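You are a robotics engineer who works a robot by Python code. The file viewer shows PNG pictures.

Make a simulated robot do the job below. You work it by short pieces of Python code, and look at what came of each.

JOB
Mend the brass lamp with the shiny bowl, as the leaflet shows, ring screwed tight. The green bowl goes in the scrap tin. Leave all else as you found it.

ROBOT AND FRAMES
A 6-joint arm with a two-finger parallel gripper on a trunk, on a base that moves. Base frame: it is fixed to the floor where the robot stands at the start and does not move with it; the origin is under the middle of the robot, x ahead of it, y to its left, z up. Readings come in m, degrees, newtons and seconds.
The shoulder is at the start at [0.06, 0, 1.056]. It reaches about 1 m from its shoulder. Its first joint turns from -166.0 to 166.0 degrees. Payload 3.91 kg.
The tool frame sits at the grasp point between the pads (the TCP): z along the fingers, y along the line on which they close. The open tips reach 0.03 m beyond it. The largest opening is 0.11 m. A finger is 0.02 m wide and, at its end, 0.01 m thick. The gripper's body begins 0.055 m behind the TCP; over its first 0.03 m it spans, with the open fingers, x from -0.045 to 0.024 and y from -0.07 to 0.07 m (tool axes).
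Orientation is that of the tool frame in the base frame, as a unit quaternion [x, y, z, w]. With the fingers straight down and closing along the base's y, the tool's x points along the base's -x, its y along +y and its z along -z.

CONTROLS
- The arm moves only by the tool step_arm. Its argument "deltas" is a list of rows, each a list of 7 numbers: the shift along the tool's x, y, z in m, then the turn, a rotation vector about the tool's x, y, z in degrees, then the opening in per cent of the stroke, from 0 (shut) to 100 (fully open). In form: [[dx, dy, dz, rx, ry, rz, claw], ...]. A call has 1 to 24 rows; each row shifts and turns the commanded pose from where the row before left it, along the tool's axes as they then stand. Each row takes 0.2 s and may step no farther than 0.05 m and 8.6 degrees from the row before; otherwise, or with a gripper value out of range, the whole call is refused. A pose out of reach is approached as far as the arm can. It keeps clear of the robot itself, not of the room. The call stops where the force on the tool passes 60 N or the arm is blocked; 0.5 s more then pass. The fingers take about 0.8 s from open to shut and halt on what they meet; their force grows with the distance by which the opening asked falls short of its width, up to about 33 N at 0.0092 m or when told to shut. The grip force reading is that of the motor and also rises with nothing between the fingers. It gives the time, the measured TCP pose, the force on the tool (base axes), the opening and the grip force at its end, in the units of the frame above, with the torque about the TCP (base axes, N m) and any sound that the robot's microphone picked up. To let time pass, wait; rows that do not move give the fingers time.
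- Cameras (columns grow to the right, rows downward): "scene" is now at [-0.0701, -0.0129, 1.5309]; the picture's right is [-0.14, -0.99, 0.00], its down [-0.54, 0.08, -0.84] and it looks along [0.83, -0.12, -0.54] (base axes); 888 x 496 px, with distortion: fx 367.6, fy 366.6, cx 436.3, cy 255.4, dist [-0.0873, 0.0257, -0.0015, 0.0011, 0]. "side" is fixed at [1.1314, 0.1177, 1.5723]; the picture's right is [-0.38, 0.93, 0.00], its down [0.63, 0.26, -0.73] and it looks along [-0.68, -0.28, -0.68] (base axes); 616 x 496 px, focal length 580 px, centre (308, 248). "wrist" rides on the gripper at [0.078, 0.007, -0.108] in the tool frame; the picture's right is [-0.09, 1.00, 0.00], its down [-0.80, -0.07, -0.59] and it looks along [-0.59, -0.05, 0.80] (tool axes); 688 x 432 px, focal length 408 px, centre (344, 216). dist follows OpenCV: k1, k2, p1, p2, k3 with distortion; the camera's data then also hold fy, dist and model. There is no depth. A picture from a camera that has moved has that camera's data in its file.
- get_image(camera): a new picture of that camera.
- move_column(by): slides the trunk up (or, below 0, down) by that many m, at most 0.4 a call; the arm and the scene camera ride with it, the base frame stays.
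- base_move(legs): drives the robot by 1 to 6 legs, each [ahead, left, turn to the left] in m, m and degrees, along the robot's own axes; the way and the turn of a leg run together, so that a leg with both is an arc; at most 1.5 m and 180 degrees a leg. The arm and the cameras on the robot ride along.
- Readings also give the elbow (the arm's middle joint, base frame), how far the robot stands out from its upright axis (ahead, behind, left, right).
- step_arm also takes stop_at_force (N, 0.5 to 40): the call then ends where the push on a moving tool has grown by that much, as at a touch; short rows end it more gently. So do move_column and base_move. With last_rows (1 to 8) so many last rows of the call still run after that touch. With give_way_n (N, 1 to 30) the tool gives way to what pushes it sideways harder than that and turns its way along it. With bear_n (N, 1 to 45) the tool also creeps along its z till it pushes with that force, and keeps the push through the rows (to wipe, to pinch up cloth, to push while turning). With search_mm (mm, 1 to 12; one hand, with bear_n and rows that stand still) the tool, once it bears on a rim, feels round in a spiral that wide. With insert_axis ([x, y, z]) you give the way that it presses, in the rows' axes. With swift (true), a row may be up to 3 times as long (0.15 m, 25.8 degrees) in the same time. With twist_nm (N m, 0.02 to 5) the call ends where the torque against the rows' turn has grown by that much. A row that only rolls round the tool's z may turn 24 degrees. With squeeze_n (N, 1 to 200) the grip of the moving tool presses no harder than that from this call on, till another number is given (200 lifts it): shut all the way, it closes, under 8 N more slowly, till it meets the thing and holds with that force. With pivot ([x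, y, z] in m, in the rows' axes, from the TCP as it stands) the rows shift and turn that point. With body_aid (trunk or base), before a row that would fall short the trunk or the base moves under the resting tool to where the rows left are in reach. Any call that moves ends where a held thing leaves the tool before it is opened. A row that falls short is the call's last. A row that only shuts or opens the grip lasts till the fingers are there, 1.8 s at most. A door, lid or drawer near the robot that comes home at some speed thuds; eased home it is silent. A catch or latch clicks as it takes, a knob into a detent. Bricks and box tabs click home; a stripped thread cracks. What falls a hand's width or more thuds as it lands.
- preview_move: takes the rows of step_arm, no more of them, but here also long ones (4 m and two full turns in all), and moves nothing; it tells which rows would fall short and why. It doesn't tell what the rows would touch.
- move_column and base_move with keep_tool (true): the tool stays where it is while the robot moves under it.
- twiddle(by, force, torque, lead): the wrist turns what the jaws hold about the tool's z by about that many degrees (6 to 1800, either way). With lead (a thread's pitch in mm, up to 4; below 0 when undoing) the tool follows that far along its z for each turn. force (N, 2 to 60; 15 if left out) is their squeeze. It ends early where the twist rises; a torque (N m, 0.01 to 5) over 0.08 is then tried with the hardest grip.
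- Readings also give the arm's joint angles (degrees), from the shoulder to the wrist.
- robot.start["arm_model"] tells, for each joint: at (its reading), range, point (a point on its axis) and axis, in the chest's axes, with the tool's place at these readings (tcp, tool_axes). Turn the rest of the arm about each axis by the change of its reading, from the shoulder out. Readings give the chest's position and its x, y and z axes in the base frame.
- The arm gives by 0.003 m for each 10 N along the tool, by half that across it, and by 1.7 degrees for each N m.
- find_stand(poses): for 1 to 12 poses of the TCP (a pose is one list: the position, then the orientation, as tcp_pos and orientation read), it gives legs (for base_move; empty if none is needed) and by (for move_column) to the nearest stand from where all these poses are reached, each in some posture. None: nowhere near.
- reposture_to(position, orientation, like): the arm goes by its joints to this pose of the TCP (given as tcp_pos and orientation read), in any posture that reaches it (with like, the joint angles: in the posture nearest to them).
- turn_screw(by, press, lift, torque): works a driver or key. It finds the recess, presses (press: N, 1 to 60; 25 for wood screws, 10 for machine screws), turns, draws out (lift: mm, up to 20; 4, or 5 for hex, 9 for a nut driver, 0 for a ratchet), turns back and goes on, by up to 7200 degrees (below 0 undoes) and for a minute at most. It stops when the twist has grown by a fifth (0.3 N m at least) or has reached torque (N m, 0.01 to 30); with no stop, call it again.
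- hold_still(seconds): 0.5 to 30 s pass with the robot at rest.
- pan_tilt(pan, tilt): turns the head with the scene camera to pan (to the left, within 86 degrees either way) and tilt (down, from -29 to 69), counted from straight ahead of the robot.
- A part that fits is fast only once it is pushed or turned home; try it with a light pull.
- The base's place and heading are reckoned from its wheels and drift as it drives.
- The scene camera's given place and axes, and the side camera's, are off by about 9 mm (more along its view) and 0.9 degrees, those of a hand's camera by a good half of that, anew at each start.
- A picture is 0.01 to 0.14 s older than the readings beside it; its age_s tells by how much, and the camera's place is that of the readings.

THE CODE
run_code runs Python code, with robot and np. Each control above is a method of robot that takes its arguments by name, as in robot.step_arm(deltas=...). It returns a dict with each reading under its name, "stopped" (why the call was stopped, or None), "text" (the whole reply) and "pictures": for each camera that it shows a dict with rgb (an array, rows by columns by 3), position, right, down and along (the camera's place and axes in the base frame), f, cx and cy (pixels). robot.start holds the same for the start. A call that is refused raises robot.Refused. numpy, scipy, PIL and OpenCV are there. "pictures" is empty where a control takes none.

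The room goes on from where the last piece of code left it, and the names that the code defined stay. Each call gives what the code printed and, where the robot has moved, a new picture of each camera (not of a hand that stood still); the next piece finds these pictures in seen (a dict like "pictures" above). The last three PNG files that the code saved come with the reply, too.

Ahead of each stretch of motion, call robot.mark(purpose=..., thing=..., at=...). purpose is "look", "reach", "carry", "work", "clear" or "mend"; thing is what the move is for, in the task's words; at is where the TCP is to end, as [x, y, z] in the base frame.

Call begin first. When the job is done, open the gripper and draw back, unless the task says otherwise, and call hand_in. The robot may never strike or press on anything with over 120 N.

Request:
begin()

```text
The code runs in /workdir/runs/start0.
time: 0.0
tcp_pos: [0.4622, 0.1994, 1.0817]
orientation: [0.0, 1.0, 0.0, 0.0]
force: [0.1, 0.0, -0.4]
wrist_torque: [0.01, 0.0, -0.01]
opening: 0.1101
grip_force: 0.2
joint angles: [-34.7, 23.9, 0.0, 88.2, 0.0, 67.8, 34.7]
elbow: [0.1659, 0.0718, 1.4701]
trunk travel left (down, up): [-0.471, 0.069]
robot x, y, heading: [-0.002, -0.0046, -0.3]
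stands out: [0.512, 0.28, 0.307, 0.28]
chest position: [0.0014, 0.0001, 1.0568]
chest axes: [[1.0, 0.0, -0.0007], [0.0, 1.0, -0.0007], [0.0007, 0.0007, 1.0]]
head pan, tilt: [-8.1, 32.9]
at 0 s; pictures: scene, wrist, side
```

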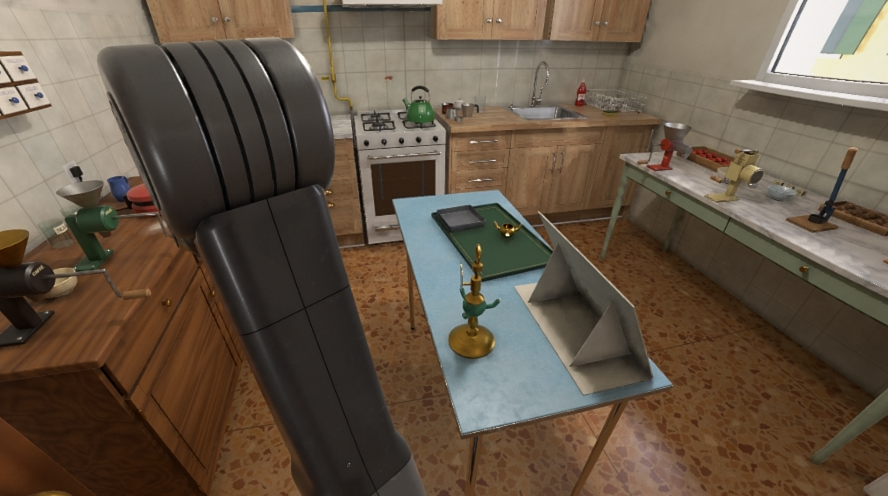

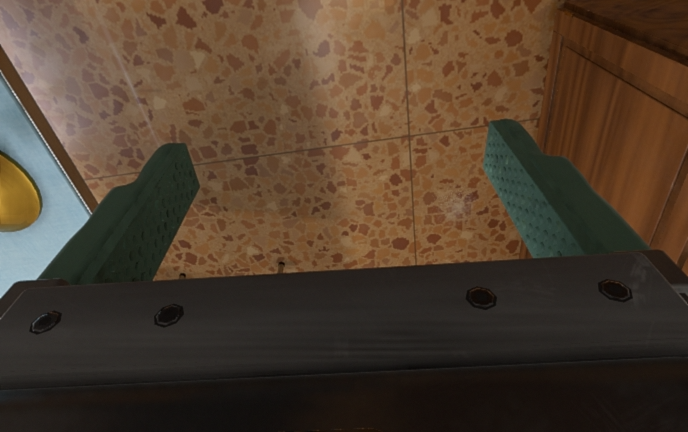

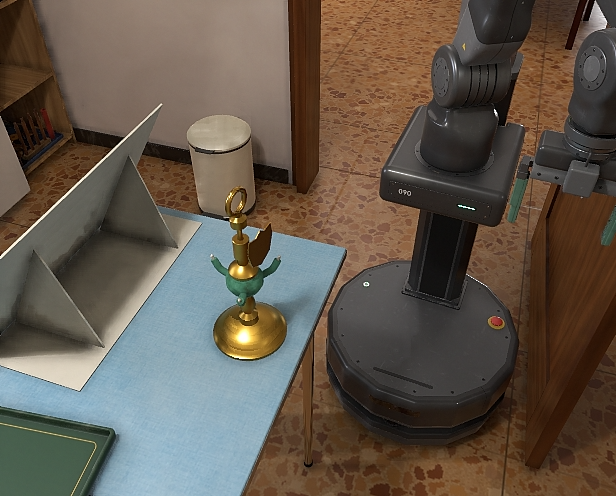

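```python
from PIL import Image
import cv2, json
print(robot.start.keys())
for k,v in robot.start.items():
    if k!='pictures': print(k, v)
P0=robot.start['pictures']
for c in P0:
    print(c,{k:v for k,v in P0[c].items() if k!='rgb'})
def crop(p,box,s,name):
    rgb=p['rgb'] if isinstance(p,dict) else p
    im=Image.fromarray(np.asarray(rgb).astype(np.uint8)).crop(box)
    im=im.resize((int(im.width*s),int(im.height*s)),Image.BICUBIC); im.save(name)
crop(P0['scene'],(380,170,690,450),3.5,'a.png')
crop(P0['side'],(180,170,320,380),5,'b.png')
```

```text
dict_keys(['stopped', 'text', 'time', 'tcp_pos', 'orientation', 'force', 'wrist_torque', 'opening', 'grip_force', 'joint angles', 'elbow', 'trunk travel left (down, up)', 'robot x, y, heading', 'stands out', 'chest position', 'chest axes', 'head pan, tilt', 'pictures', 'arm_model'])
stopped None
text time: 0.0
tcp_pos: [0.4622, 0.1994, 1.0817]
orientation: [0.0, 1.0, 0.0, 0.0]
force: [0.1, 0.0, -0.4]
wrist_torque: [0.01, 0.0, -0.01]
opening: 0.1101
grip_force: 0.2
joint angles: [-34.7, 23.9, 0.0, 88.2, 0.0, 67.8, 34.7]
elbow: [0.1659, 0.0718, 1.4701]
trunk travel left (down, up): [-0.471, 0.069]
robot x, y, heading: [-0.002, -0.0046, -0.3]
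stands out: [0.512, 0.28, 0.307, 0.28]
chest position: [0.0014, 0.0001, 1.0568]
chest axes: [[1.0, 0.0, -0.0007], [0.0, 1.0, -0.0007], [0.0007, 0.0007, 1.0]]
head pan, tilt: [-8.1, 32.9]
time 0.0
tcp_pos [0.4622, 0.1994, 1.0817]
orientation [0.0, 1.0, 0.0, 0.0]
force [0.1, 0.0, -0.4]
wrist_torque [0.01, 0.0, -0.01]
opening 0.1101
grip_force 0.2
joint angles [-34.7, 23.9, 0.0, 88.2, 0.0, 67.8, 34.7]
elbow [0.1659, 0.0718, 1.4701]
trunk travel left (down, up) [-0.471, 0.069]
robot x, y, heading [-0.002, -0.0046, -0.3]
stands out [0.512, 0.28, 0.307, 0.28]
chest position [0.0014, 0.0001, 1.0568]
chest axes [[1.0, 0.0, -0.0007], [0.0, 1.0, -0.0007], [0.0007, 0.0007, 1.0]]
head pan, tilt [-8.1, 32.9]
arm_model {'at': [-34.74, 23.94, 0.0, 88.24, 0.0, 67.82, 34.74], 'range': [[-164.0, 164.0], [-84.0, 118.0], [0.0, 0.0], [2.0, 152.0], [-164.0, 164.0], [-115.0, 115.0], [-172.0, 172.0]], 'point': [[0.0594, -0.0006, -0.1798], [0.0593, -0.0007, 0.0002], [0.1022, 0.029, 0.1181], [0.1649, 0.0724, 0.4136], [0.2371, 0.1225, 0.3239], [0.4605, 0.1982, 0.2317], [0.4606, 0.1983, 0.1617]], 'axis': [[0.0007, 0.0007, -1.0], [-0.5699, 0.8217, 0.0002], [0.0, 0.0, 0.0], [-0.5699, 0.8217, 0.0002], [0.7612, 0.528, -0.3766], [-0.5699, 0.8217, 0.0002], [0.0008, 0.0007, -1.0]], 'slides': [False, False, False, False, False, False, False], 'tcp': [0.4607, 0.1984, 0.0267], 'tool_axes': [[-1.0, 0.0, -0.0008], [0.0, 1.0, 0.0007], [0.0008, 0.0007, -1.0]]}
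scene {'position': array([-0.0701, -0.0129,  1.5309]), 'right': array([-1.403e-01, -9.901e-01,  8.000e-04]), 'down': array([-0.539 ,  0.0757, -0.8389]), 'along': array([ 0.8305, -0.1181, -0.5443]), 'f': 367.6, 'cx': 436.3, 'cy': 255.4, 'fy': 366.6, 'dist': array([-0.0873,  0.0257, -0.0015,  0.0011,  0.    ]), 'model': 'radial', 'age_s': 0.022}
wrist {'position': array([0.386 , 0.2062, 1.1894]), 'right': array([ 8.87e-02,  9.96e-01, -9.00e-04]), 'down': array([ 0.8013, -0.0708,  0.594 ]), 'along': array([ 0.5915, -0.0533, -0.8045]), 'f': 407.6, 'cx': 344.0, 'cy': 216.0, 'age_s': 0.047}
side {'position': array([1.1314, 0.1177, 1.5723]), 'right': array([-0.3797,  0.9251,  0.    ]), 'down': array([ 0.6311,  0.259 , -0.7312]), 'along': array([-0.6765, -0.2776, -0.6821]), 'f': 580.2, 'cx': 308.0, 'cy': 248.0, 'age_s': 0.026}
at 0 s; pictures: a.png, b.png
```

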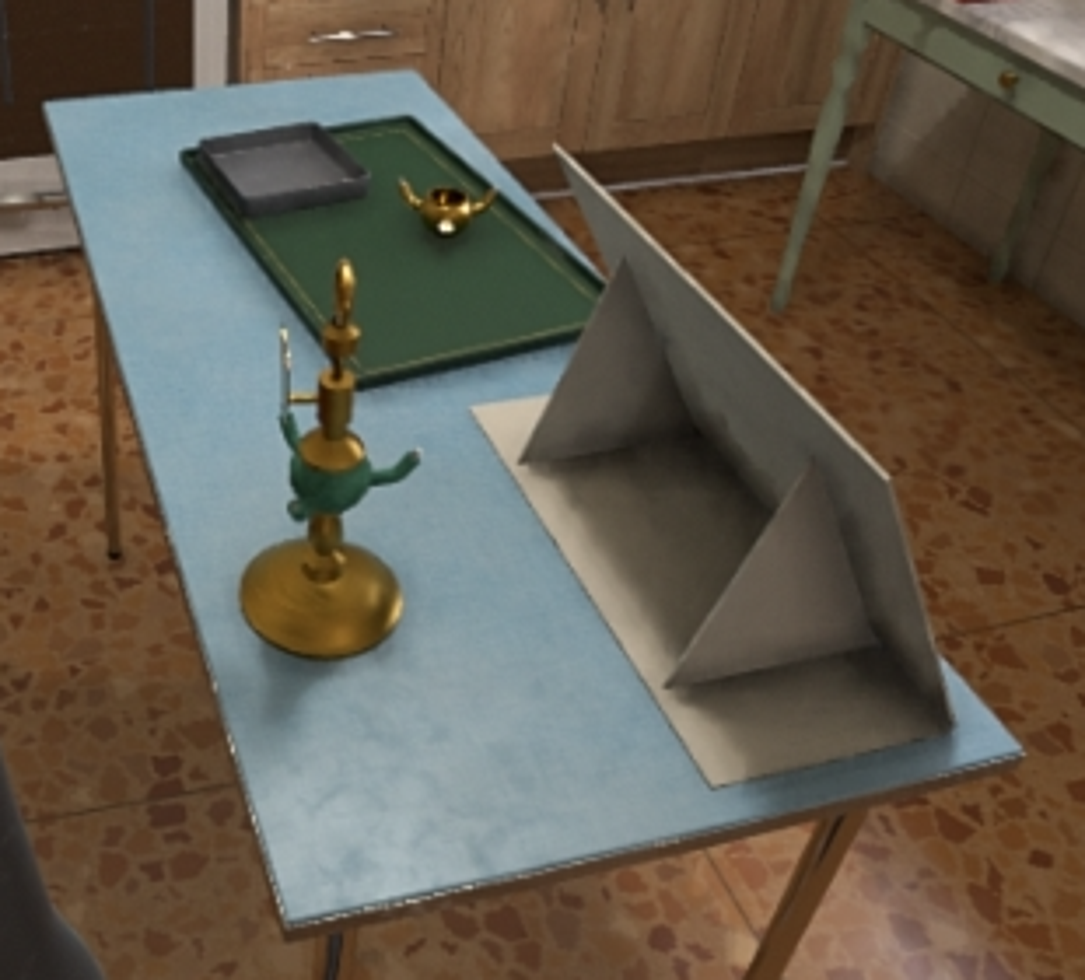

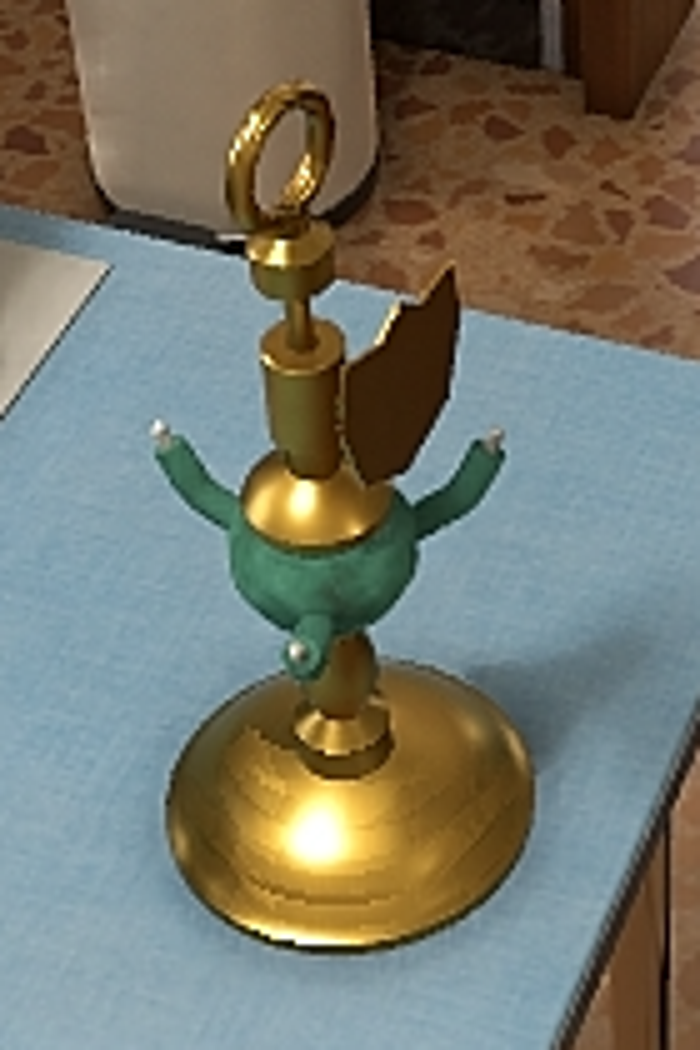

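```python
from scipy.spatial.transform import Rotation as Rot
np.set_printoptions(precision=4,suppress=True,linewidth=150)
def KD(p):
    K=np.array([[p['f'],0,p['cx']],[0,p.get('fy',p['f']),p['cy']],[0,0,1.]])
    D=np.array(p.get('dist',np.zeros(5)),float)
    return K,D
def RC(p): return np.array([p['right'],p['down'],p['along']],float).T
def ray(p,u,v):
    K,D=KD(p)
    xy=cv2.undistortPoints(np.array([[[u,v]]],float),K,D)[0,0]
    d=RC(p)@np.array([xy[0],xy[1],1.]); return np.array(p['position'],float),d/np.linalg.norm(d)
def proj(p,X):
    K,D=KD(p); X=np.atleast_2d(np.array(X,float))
    Xc=(X-np.array(p['position']))@RC(p)
    return cv2.projectPoints(Xc,np.zeros(3),np.zeros(3),K,D)[0][:,0]
def onz(p,u,v,z):
    o,d=ray(p,u,v); return o+d*(z-o[2])/d[2]
def tri(*obs):
    A=np.zeros((3,3));b=np.zeros(3);R=[]
    for p,u,v in obs:
        o,d=ray(p,u,v);M=np.eye(3)-np.outer(d,d);A+=M;b+=M@o;R.append((o,M))
    X=np.linalg.solve(A,b); return X,[round(float(np.linalg.norm(M@(X-o))),4) for o,M in R]
sc,sd=P0['scene'],P0['side']
A=lambda x,y:(sc,380+x/3.5-.5,170+y/3.5-.5)
B=lambda x,y:(sd,180+x/5-.5,170+y/5-.5)
print('ring top',tri(A(344,260),B(287,85)))
print('nut',tri(A(341,338),B(291,260)))
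print('sleeve top',tri(A(337,380),B(301,343)))
print('foot',tri(A(322,598),B(351,805)))
print('table corner',tri(A(286,925),(sd,346,249)))
print('stand corner',tri(A(713,786),(sd,202,223)))
print('stand corner2',tri(A(471,408),(sd,80,391)))
print('stand top',tri(A(889,480),(sd,161,104)))
```

```text
ring top (array([ 0.6017, -0.2005,  1.1128]), [0.0001, 0.0001])
nut (array([ 0.6031, -0.2034,  1.0523]), [0.0007, 0.0007])
sleeve top (array([ 0.6016, -0.2031,  1.0196]), [0.0016, 0.0016])
foot (array([ 0.6014, -0.2038,  0.8126]), [0.0009, 0.0009])
table corner (array([ 0.3462, -0.125 ,  0.8061]), [0.0001, 0.0001])
stand corner (array([ 0.3926, -0.4173,  0.8154]), [0.0019, 0.0019])
stand corner2 (array([ 0.8063, -0.3868,  0.818 ]), [0.0004, 0.0004])
stand top (array([ 0.3945, -0.4597,  1.0728]), [0.0016, 0.0016])
at 0 s; pictures: none, as the robot has not moved
```

```python
zt=0.81
for n,(x,y) in dict(t_nl=(286,925),t_nr=(1024,755),t_fl=(45,103),t_fr=(416,71),st_nr=(953,728),st_nl=(713,786),st_fl=(471,408),tray_nl=(355,385),tray_fl=(181,157),tray_fr=(412,118),tray_r=(603,285)).items():
    print(n,onz(*A(x,y),zt))
print('bowl',onz(*A(448,205),zt+.03))
for n,(x,y) in dict(a=(197,142),b=(316,124),c=(368,175),d=(243,196)).items(): print('tin',n,onz(*A(x,y),zt+.035))
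print('stand top far',onz(*A(556,147),1.0728))
# floor things
for n,(u,v) in dict(rt_leg1=(604,258),rt_leg2=(668,251),rt_leg3=(816,461),stove_l=(368,245),cab=(610,222),tleg=(412,329),tleg2=(471,480),lcab=(232,390)).items(): print(n,onz(sc,u,v,0))
for z in (0.75,0.85):
    for n,(u,v) in dict(rt_c=(621,155),rt_e=(887,286),lc=(100,366),lc2=(180,248)).items(): print(z,n,onz(sc,u,v,z))
for n,(u,v) in dict(bin=(228,215),wall1=(75,141),wall2=(290,186),door=(305,192),shelf=(22,185),shelf2=(72,143),doorleaf=(530,467)).items(): print(n,onz(sd,u,v,0))
crop(sc,(0,0,888,496),1.8,'a.png');crop(sd,(0,0,616,496),2,'b.png')
```

```text
t_nl [ 0.344  -0.1244  0.81  ]
t_nr [ 0.3829 -0.6474  0.81  ]
t_fl [ 1.5471 -0.0321  0.81  ]
t_fr [ 1.5855 -0.5617  0.81  ]
st_nr [ 0.4125 -0.6121  0.81  ]
st_nl [ 0.3968 -0.4225  0.81  ]
st_fl [ 0.8158 -0.3906  0.81  ]
tray_nl [ 0.8654 -0.2937  0.81  ]
tray_fl [ 1.3592 -0.1936  0.81  ]
tray_fr [ 1.4317 -0.5114  0.81  ]
tray_r [ 1.0002 -0.5968  0.81  ]
bowl [ 1.1403 -0.4665  0.84  ]
tin a [ 1.3272 -0.2092  0.845 ]
tin b [ 1.3575 -0.3632  0.845 ]
tin c [ 1.2141 -0.3929  0.845 ]
tin d [ 1.1835 -0.2411  0.845 ]
stand top far [ 0.8152 -0.4305  1.0728]
rt_leg1 [ 2.0482 -1.6171  0.    ]
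rt_leg2 [ 2.0678 -2.1989  0.    ]
rt_leg3 [ 0.4339 -1.7189  0.    ]
stove_l [2.494  0.1764 0.    ]
cab [ 2.598  -1.9867  0.    ]
tleg [ 1.4982 -0.0923  0.    ]
tleg2 [ 0.6054 -0.2494  0.    ]
lcab [1.1774 0.8424 0.    ]
0.75 rt_c [ 2.2303 -1.6551  0.75  ]
0.75 rt_e [ 0.6788 -1.7939  0.75  ]
0.75 lc [0.6871 0.8262 0.75  ]
0.75 lc2 [1.3254 0.8753 0.75  ]
0.85 rt_c [ 1.9357 -1.4448  0.85  ]
0.85 rt_e [ 0.5829 -1.5658  0.85  ]
0.85 lc [0.5902 0.7187 0.85  ]
0.85 lc2 [1.1467 0.7616 0.85  ]
bin [-0.4888 -0.913   0.    ]
wall1 [-0.7085 -1.8845  0.    ]
wall2 [-0.7746 -0.7517  0.    ]
door [-0.7595 -0.6726  0.    ]
shelf [-0.3239 -1.8695  0.    ]
shelf2 [-0.6883 -1.8864  0.    ]
doorleaf [0.1737 0.4035 0.    ]
at 0 s; pictures: a.png, b.png
```

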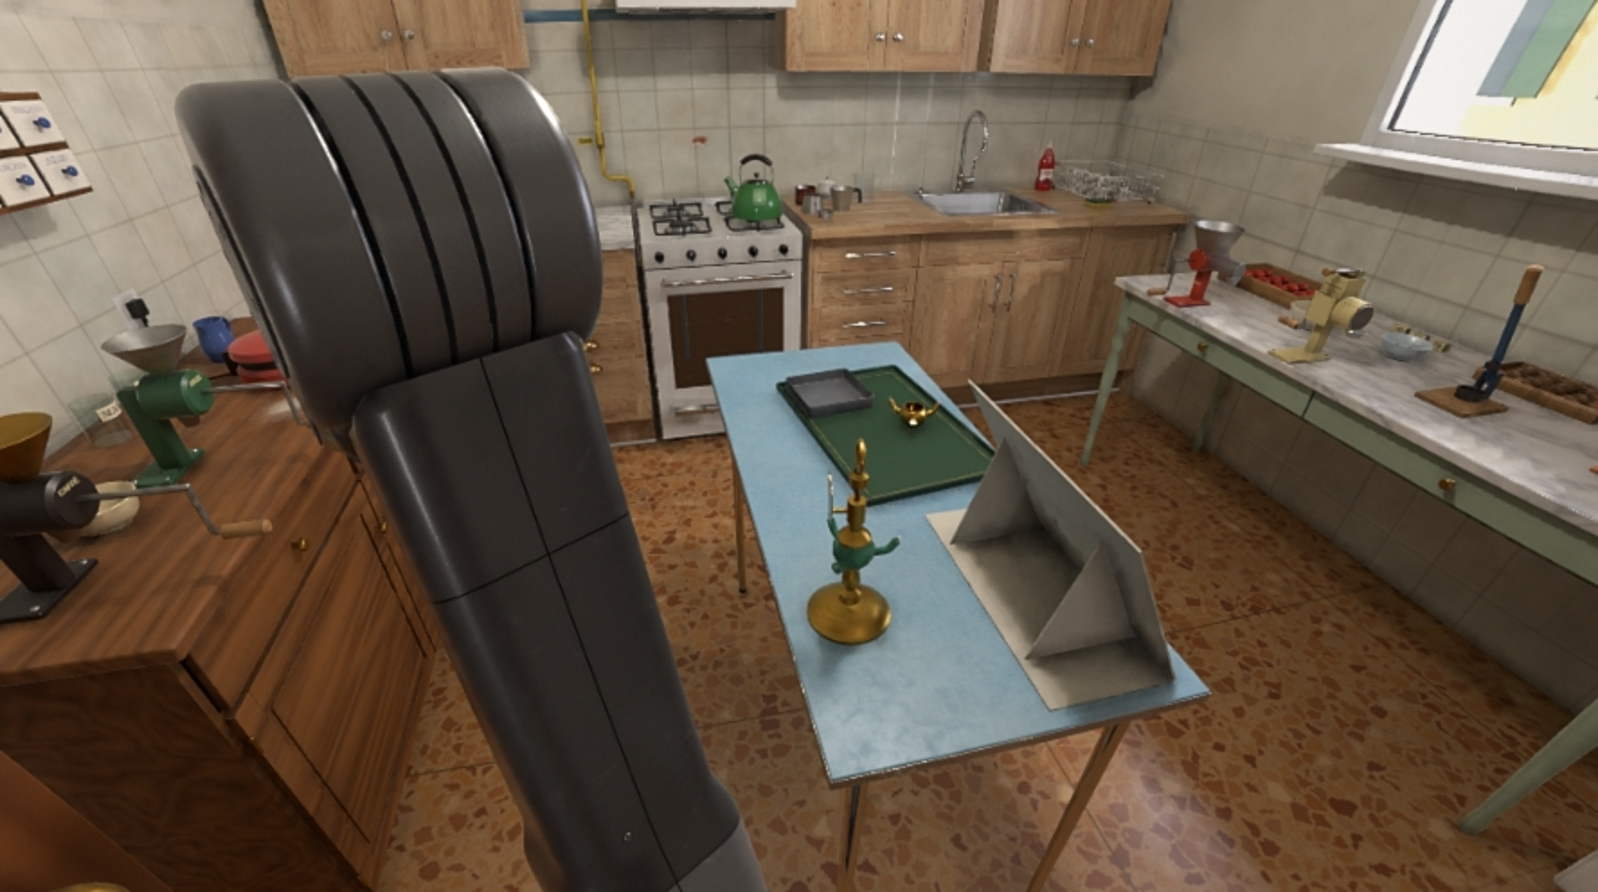

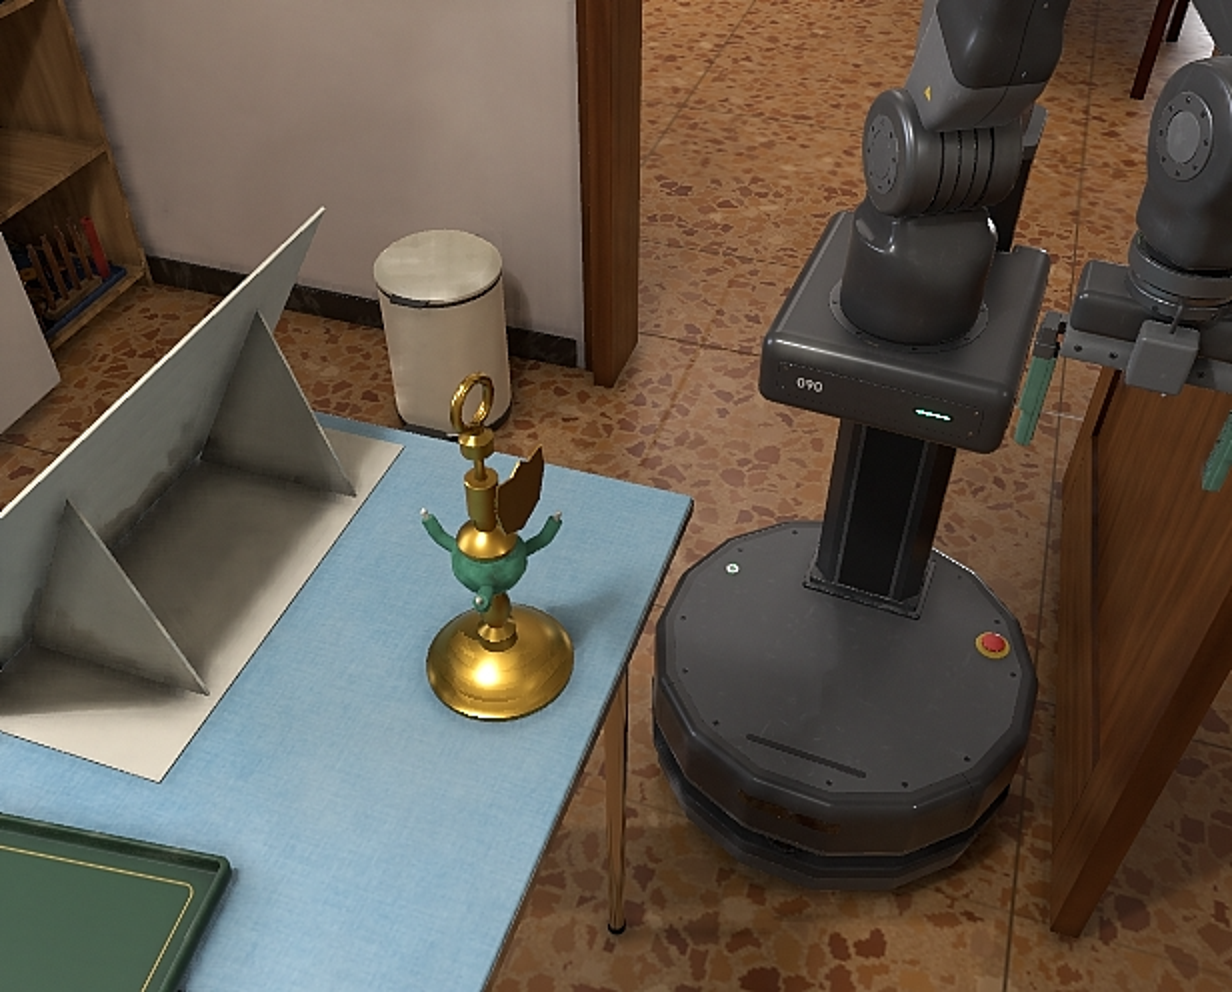

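```python
robot.mark(purpose="look",thing="the way round the table to the leaflet",at=[0.4622,0.1994,1.0817])
r=robot.pan_tilt(pan=-62,tilt=50); print(r['text'])
```

```text
time: 1.6
tcp_pos: [0.4624, 0.1991, 1.0817]
orientation: [0.0, 1.0, -0.001, -0.001]
force: [-0.4, -0.8, -0.7]
wrist_torque: [0.0, -0.03, 0.01]
opening: 0.1101
grip_force: 0.0
joint angles: [-34.7, 24.0, 0.0, 88.2, 0.0, 67.9, 34.7]
elbow: [0.1659, 0.0718, 1.4701]
trunk travel left (down, up): [-0.471, 0.069]
robot x, y, heading: [-0.002, -0.0046, -0.3]
stands out: [0.512, 0.28, 0.307, 0.28]
chest position: [0.0014, 0.0001, 1.0568]
chest axes: [[1.0, 0.0, -0.0007], [0.0, 1.0, -0.0007], [0.0007, 0.0007, 1.0]]
head pan, tilt: [-61.9, 50.0]
at 2 s; pictures: scene, wrist, side
```

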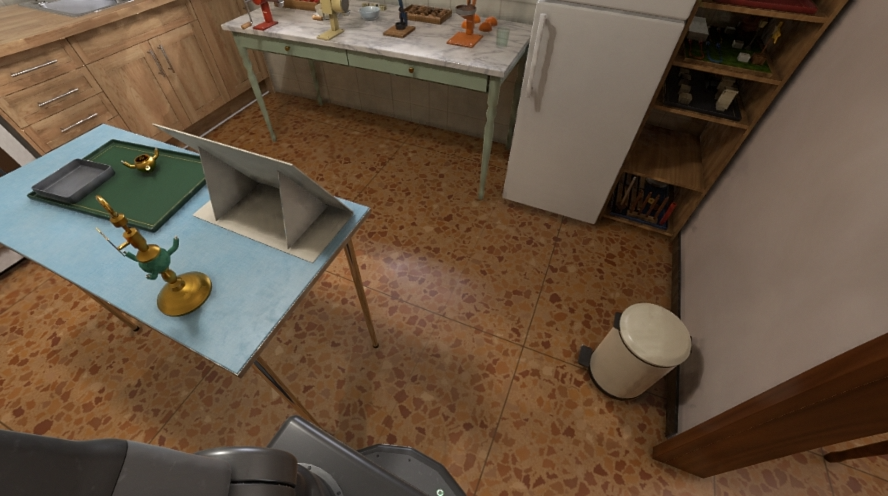

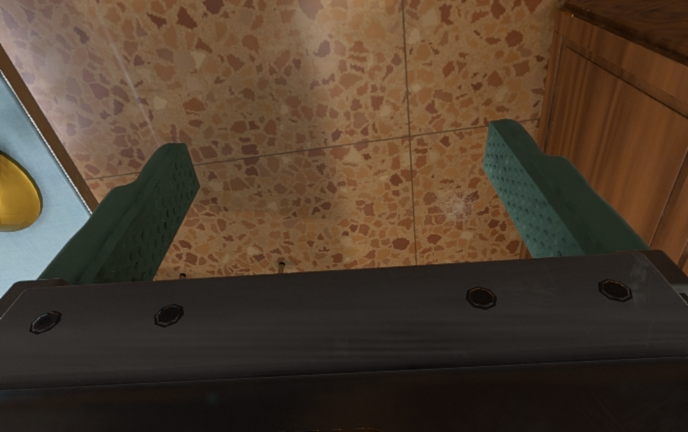

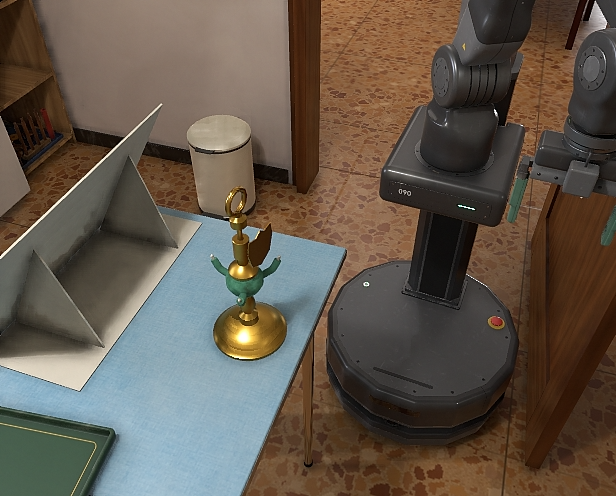

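```python
P1=dict(seen); s1=P1['scene']
for n,(u,v) in dict(leg=(376,346),pedal=(578,362),fr1=(503,200),fr2=(595,224),rleg=(481,198),rleg2=(274,140)).items(): print(n,onz(s1,u,v,0))
print('leg1',onz(sd,308,466,0))
print('chest corner',tri((s1,293,417),(sd,382,171)))
for z in (0.85,0.877): print(z,onz(sd,382,171,z),onz(sd,505,197,z),onz(sd,524,126,z))
AM=robot.start['arm_model']
q0=np.array(AM['at']);PT=np.array(AM['point']);AX=np.array(AM['axis']);RG=np.array(AM['range'])
def fk(q):
    R=np.eye(3);t=np.zeros(3);pts=[]
    for i in range(7):
        pts.append(R@PT[i]+t)
        if i==2: continue
        Ri=Rot.from_rotvec(AX[i]/np.linalg.norm(AX[i])*np.radians(q[i]-q0[i])).as_matrix()
        ti=PT[i]-Ri@PT[i]
        t=R@ti+t;R=R@Ri
    return R@np.array(AM['tcp'])+t,R@np.array(AM['tool_axes']).T,np.array(pts)
from scipy.optimize import least_squares
def ik(p,R,qi,chest,hd):
    Rz=Rot.from_euler('z',hd,degrees=True).as_matrix()
    pl=Rz.T@(np.array(p)-chest);Rl=Rz.T@R;idx=[0,1,3,4,5,6]
    def f(x):
        q=np.zeros(7);q[idx]=x;a,b,_=fk(q)
        return np.r_[a-pl,0.2*Rot.from_matrix(b@Rl.T).as_rotvec()]
    s=least_squares(f,np.clip(np.array(qi)[idx],RG[idx,0]+.1,RG[idx,1]-.1),bounds=(RG[idx,0],RG[idx,1]),x_scale=30)
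    q=np.zeros(7);q[idx]=s.x
    return q,np.linalg.norm(s.fun),fk(q)[2]@Rz.T+chest
def ori(az,pitch):
    # fingers point to azimuth az, pitched down by pitch; hand camera (tool +x) on the upper side
    a,p=np.radians([az,pitch]);h=np.array([np.cos(a),np.sin(a),0]);up=np.array([0,0,1.])
    z=h*np.cos(p)-up*np.sin(p);x=h*np.sin(p)+up*np.cos(p)
    return np.array([x,np.cross(z,x),z]).T
print(ori(180,90))
crop(s1,(0,100,400,400),3,'a.png')
crop(sd,(480,0,616,270),4,'b.png')
```

```text
leg [ 0.4535 -0.5956  0.    ]
pedal [-0.3662 -0.943   0.    ]
fr1 [ 0.315  -1.7758  0.    ]
fr2 [-0.2393 -1.8391  0.    ]
rleg [ 0.4418 -1.7282  0.    ]
rleg2 [ 2.075 -1.612  0.   ]
leg1 [ 0.4094 -0.1785  0.    ]
chest corner (array([ 0.1647, -0.1151,  0.8729]), [0.0009, 0.0009])
0.85 [ 0.133  -0.1218  0.85  ] [0.1249 0.1338 0.85  ] [-0.1681  0.1346  0.85  ]
0.877 [ 0.1703 -0.1128  0.877 ] [0.1626 0.1332 0.877 ] [-0.1195  0.1339  0.877 ]
[[-1.  0. -0.]
 [ 0.  1.  0.]
 [ 0.  0. -1.]]
at 2 s; pictures: a.png, b.png
```

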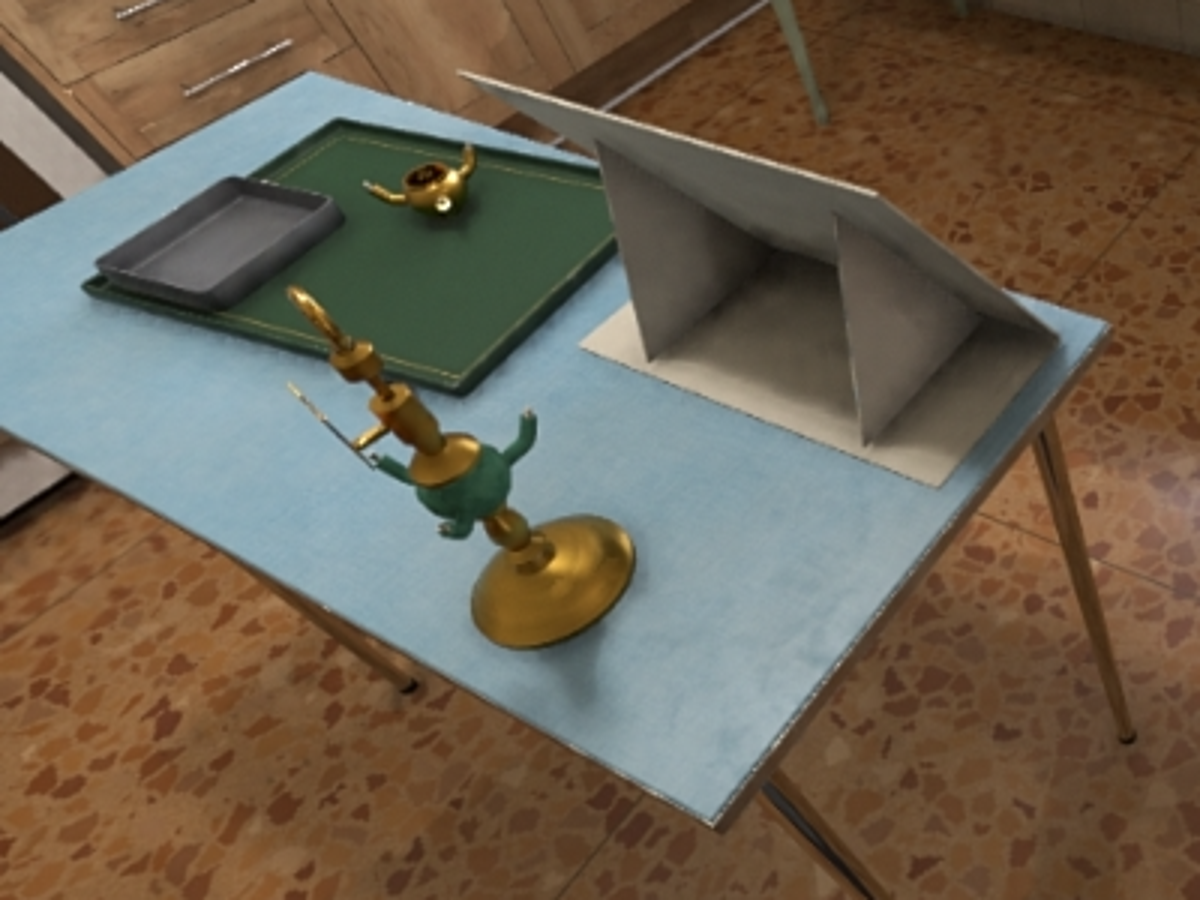

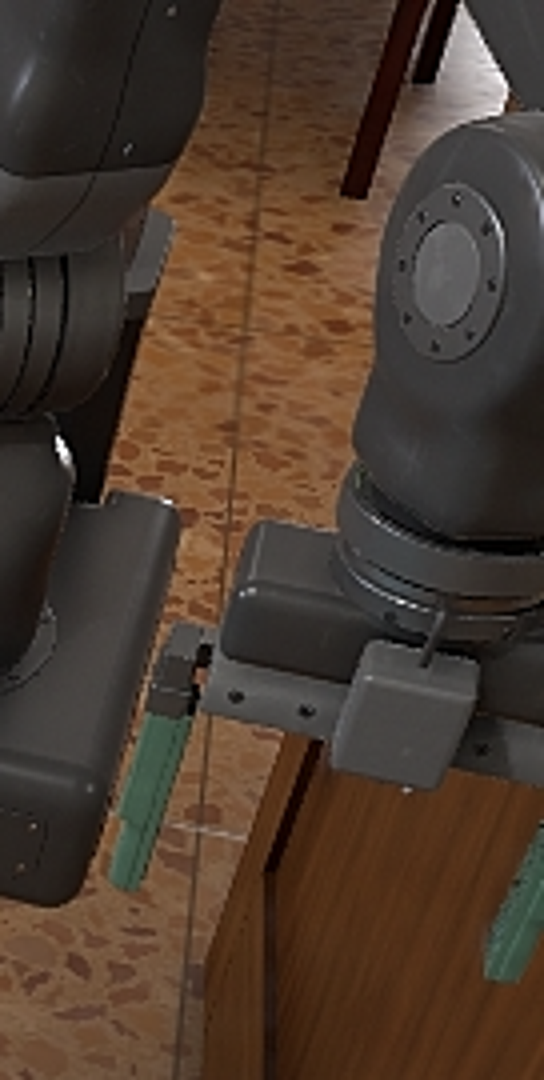

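```python
C=lambda x,y:(s1,0+x/3-.5,100+y/3-.5)
L=np.array([0.602,-0.203])
for n,ob in dict(sp1=(A(418,456),B(160,430),C(529,412)),sp2=(A(295,510),B(494,440),C(447,530)),sp3=(A(283,415),B(297,652),C(375,459)),shtop=(A(284,330),B(400,303))).items():
    X,e=tri(*ob);d=X[:2]-L;print(n,X,e,np.hypot(*d),np.degrees(np.arctan2(d[1],d[0])))
Xb,e=tri(A(448,197),C(426,177));print('shiny mouth',Xb,e)
for ob in [(A(402,181),C(366,185)),(A(497,191),C(469,147)),(A(447,226),C(443,203))]:
    X,e=tri(*ob);print(X,e)
for ob in [A(448,197),A(402,181),A(497,191),A(447,226)]: print(onz(*ob,0.86))
def segdist(a,b,c,d):
    s=np.linspace(0,1,40)[:,None];return np.min(np.linalg.norm((a+(b-a)*s)[:,None]-(c+(d-c)*s)[None],axis=2))
E0,E1=np.array([0.3945,-0.46,1.073]),np.array([0.815,-0.43,1.073])
for st in [(0.95,-0.87),(1.05,-0.86)]:
  chest=np.array([st[0],st[1],1.12]);print('stand',st)
  for az in (100,130,160,190):
    for qi in ([-20,40,0,70,0,30,170],[-20,40,0,70,0,30,-170]):
        q,e,pts=ik([0.602,-0.203,0.94],ori(az,40),qi,chest,94.4)
        if e<1e-3: print(az,q.round(0),'wrist',pts[5],'clear',round(segdist(pts[4],pts[5],E0,E1),3))
```

```text
sp1 [ 0.593  -0.2622  0.9569] [0.0034, 0.0009, 0.0029] 0.05989834436930664 -98.68368129713595
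sp2 [ 0.5547 -0.1673  0.9534] [0.0036, 0.0009, 0.0031] 0.05925071388026956 142.97614937941628
sp3 [ 0.6566 -0.1805  0.9546] [0.005, 0.0028, 0.0033] 0.059075004026118066 22.370184619365386
shtop [ 0.6115 -0.1663  1.0561] [0.0001, 0.0001] 0.03793834908175238 75.42443803799586
shiny mouth [ 1.099  -0.4511  0.8755] [0.0023, 0.0023]
[ 1.1229 -0.4062  0.8863] [0.0029, 0.0029]
[ 1.0773 -0.4965  0.8907] [0.0019, 0.0019]
[ 1.0368 -0.4308  0.8766] [0.0027, 0.0027]
[ 1.123  -0.4589  0.86  ]
[ 1.1666 -0.4189  0.86  ]
[ 1.1292 -0.5174  0.86  ]
[ 1.0608 -0.4383  0.86  ]
stand (0.95, -0.87)
100 [-29.  59.   0.  70. 102. -18.  93.] wrist [ 0.6292 -0.3577  1.0717] clear 0.072
100 [ -26.   61.    0.   85. -132.   21.  -33.] wrist [ 0.6293 -0.3576  1.0718] clear 0.066
130 [-23.  58.   0.  71.  83.  10.  89.] wrist [ 0.7029 -0.3234  1.0718] clear 0.094
130 [ -28.   60.    0.   83.  -22.  -15. -163.] wrist [ 0.703  -0.3233  1.0717] clear 0.082
160 [-18.  62.   0.  63.  68.  38.  82.] wrist [ 0.7496 -0.2568  1.0718] clear 0.133
160 [ -15.   64.    0.   80.  -88.  -36. -130.] wrist [ 0.7496 -0.2567  1.0717] clear 0.113
190 [-15.  69.   0.  47.  55.  67.  75.] wrist [ 0.7567 -0.1758  1.0718] clear 0.157
190 [  -9.   71.    0.   61. -120.  -62. -123.] wrist [ 0.7567 -0.1757  1.0717] clear 0.13
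stand (1.05, -0.86)
100 [-36.  64.   0.  59. 116. -26.  83.] wrist [ 0.6292 -0.3577  1.0718] clear 0.07
100 [ -37.   66.    0.   75. -104.   25.  -53.] wrist [ 0.6293 -0.3576  1.0718] clear 0.059
160 [-27.  65.   0.  57.  63.  32.  94.] wrist [ 0.7496 -0.2568  1.0717] clear 0.126
160 [ -24.   67.    0.   73.  -87.  -30. -122.] wrist [ 0.7496 -0.2567  1.0717] clear 0.106
190 [-24.  72.   0.  40.  55.  63.  83.] wrist [ 0.7567 -0.1758  1.0718] clear 0.145
190 [ -18.   74.    0.   54. -119.  -58. -115.] wrist [ 0.7567 -0.1757  1.0718] clear 0.128
at 2 s; pictures: none, as the robot has not moved
```

```python
S=r
def upd(r,show=True):
    global S
    S=r
    if show:
        print({k:r.get(k) for k in ('time','tcp_pos','force','wrist_torque','opening','grip_force','joint angles','stopped')})
        known=('time','tcp_pos','orientation','force','wrist_torque','opening','grip_force','joint angles','elbow','trunk travel','robot x','stands out','chest ','head pan')
        for l in r['text'].splitlines():
            if not l.startswith(known): print('  >>',l)
    return r
def pose(r=None):
    r=r or S
    return np.array(r['tcp_pos'],float),Rot.from_quat(r['orientation']).as_matrix()
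robot.mark(purpose="look",thing="the leaflet",at=[0.32,-0.52,1.21])
upd(robot.move_column(by=0.065))
upd(robot.step_arm(deltas=[[0,0,-d,0,0,0,100] for d in (0.01,0.02,0.02,0.01)]))
upd(robot.base_move(legs=[[0.01,-0.67,4.7],[0,-0.52,90],[0.0,-0.15,0]]))
print(S['robot x, y, heading'])
upd(robot.pan_tilt(pan=-12,tilt=50))
```

```text
{'time': 3.0, 'tcp_pos': [0.4624, 0.2006, 1.1455], 'force': [-0.2, 0.7, 1.2], 'wrist_torque': [0.01, -0.02, 0.01], 'opening': 0.1101, 'grip_force': 0.1, 'joint angles': [-34.8, 24.0, 0.0, 88.3, 0.0, 67.8, 34.8], 'stopped': None}
{'time': 4.9, 'tcp_pos': [0.462, 0.1993, 1.2068], 'force': [0.1, -0.2, -0.1], 'wrist_torque': [0.0, -0.02, 0.0], 'opening': 0.1101, 'grip_force': 0.2, 'joint angles': [-34.7, 20.4, 0.0, 82.4, 0.0, 77.2, 34.7], 'stopped': None}
  >> joints allow a turn about the tool's z of: [130.0, -200.0]
{'time': 13.7, 'tcp_pos': [0.2969, -0.5099, 1.2081], 'force': [0.7, -0.2, 0.6], 'wrist_torque': [0.0, -0.01, -0.01], 'opening': 0.1101, 'grip_force': 0.2, 'joint angles': [-34.7, 20.3, 0.0, 82.5, 0.0, 77.3, 34.7], 'stopped': None}
  >> cut short: leg 2
[0.5398, -0.9507, 95.3]
{'time': 15.3, 'tcp_pos': [0.2968, -0.5099, 1.2081], 'force': [-0.4, 1.1, 0.2], 'wrist_torque': [-0.03, 0.0, -0.01], 'opening': 0.1101, 'grip_force': 0.1, 'joint angles': [-34.7, 20.3, 0.0, 82.5, 0.0, 77.3, 34.7], 'stopped': None}
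at 15 s; pictures: scene, wrist, side
```

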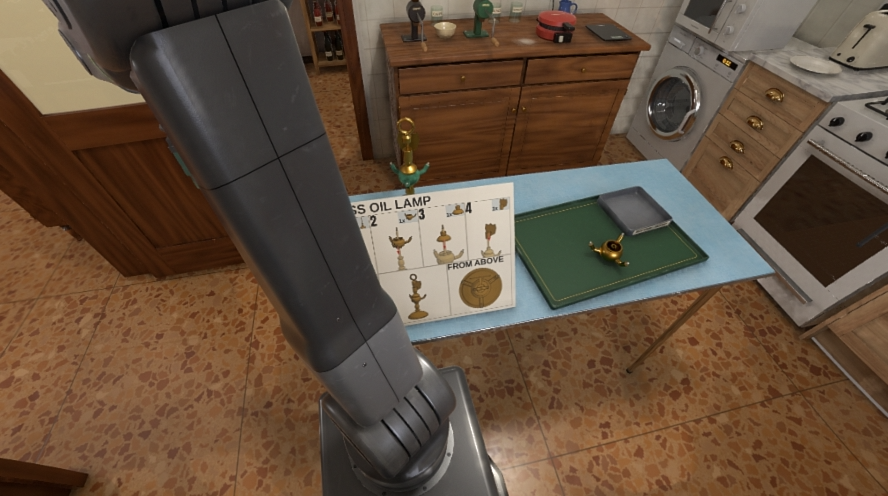

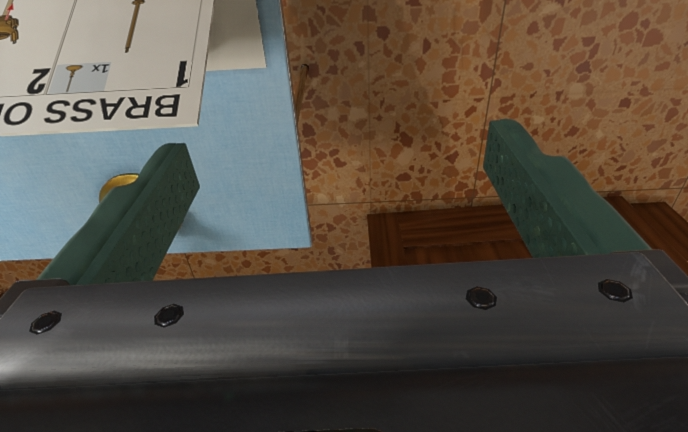

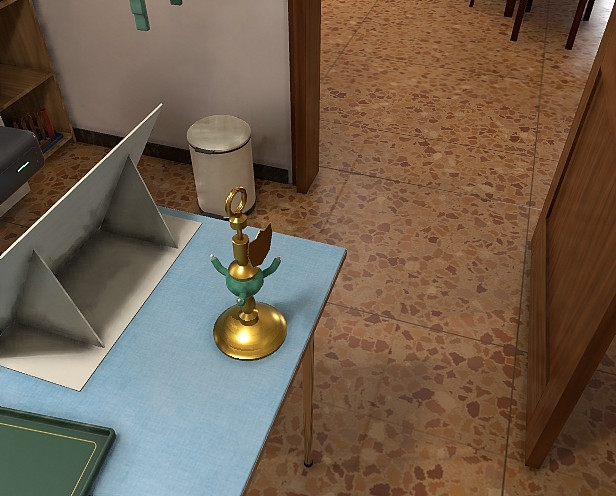

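```python
def shot(cam,n=4):
    ps=[robot.get_image(camera=cam) for _ in range(n)]
    ps=[p['pictures'][cam] if 'pictures' in p else p for p in ps]
    p=dict(ps[-1]);p['rgb']=np.mean([q['rgb'].astype(float) for q in ps],0).round().astype(np.uint8);return p
P2={c:shot(c,6) for c in ('scene','wrist','side')};S2=S
crop(P2['scene'],(340,170,530,335),7,'a.png')
Image.fromarray(P2['wrist']['rgb'][:200,:330][::-1,::-1]).resize((990,600),Image.BICUBIC).save('b.png')
crop(P2['scene'],(500,150,790,320),4,'c.png')
```

```text
at 15 s; pictures: a.png, b.png, c.png
```

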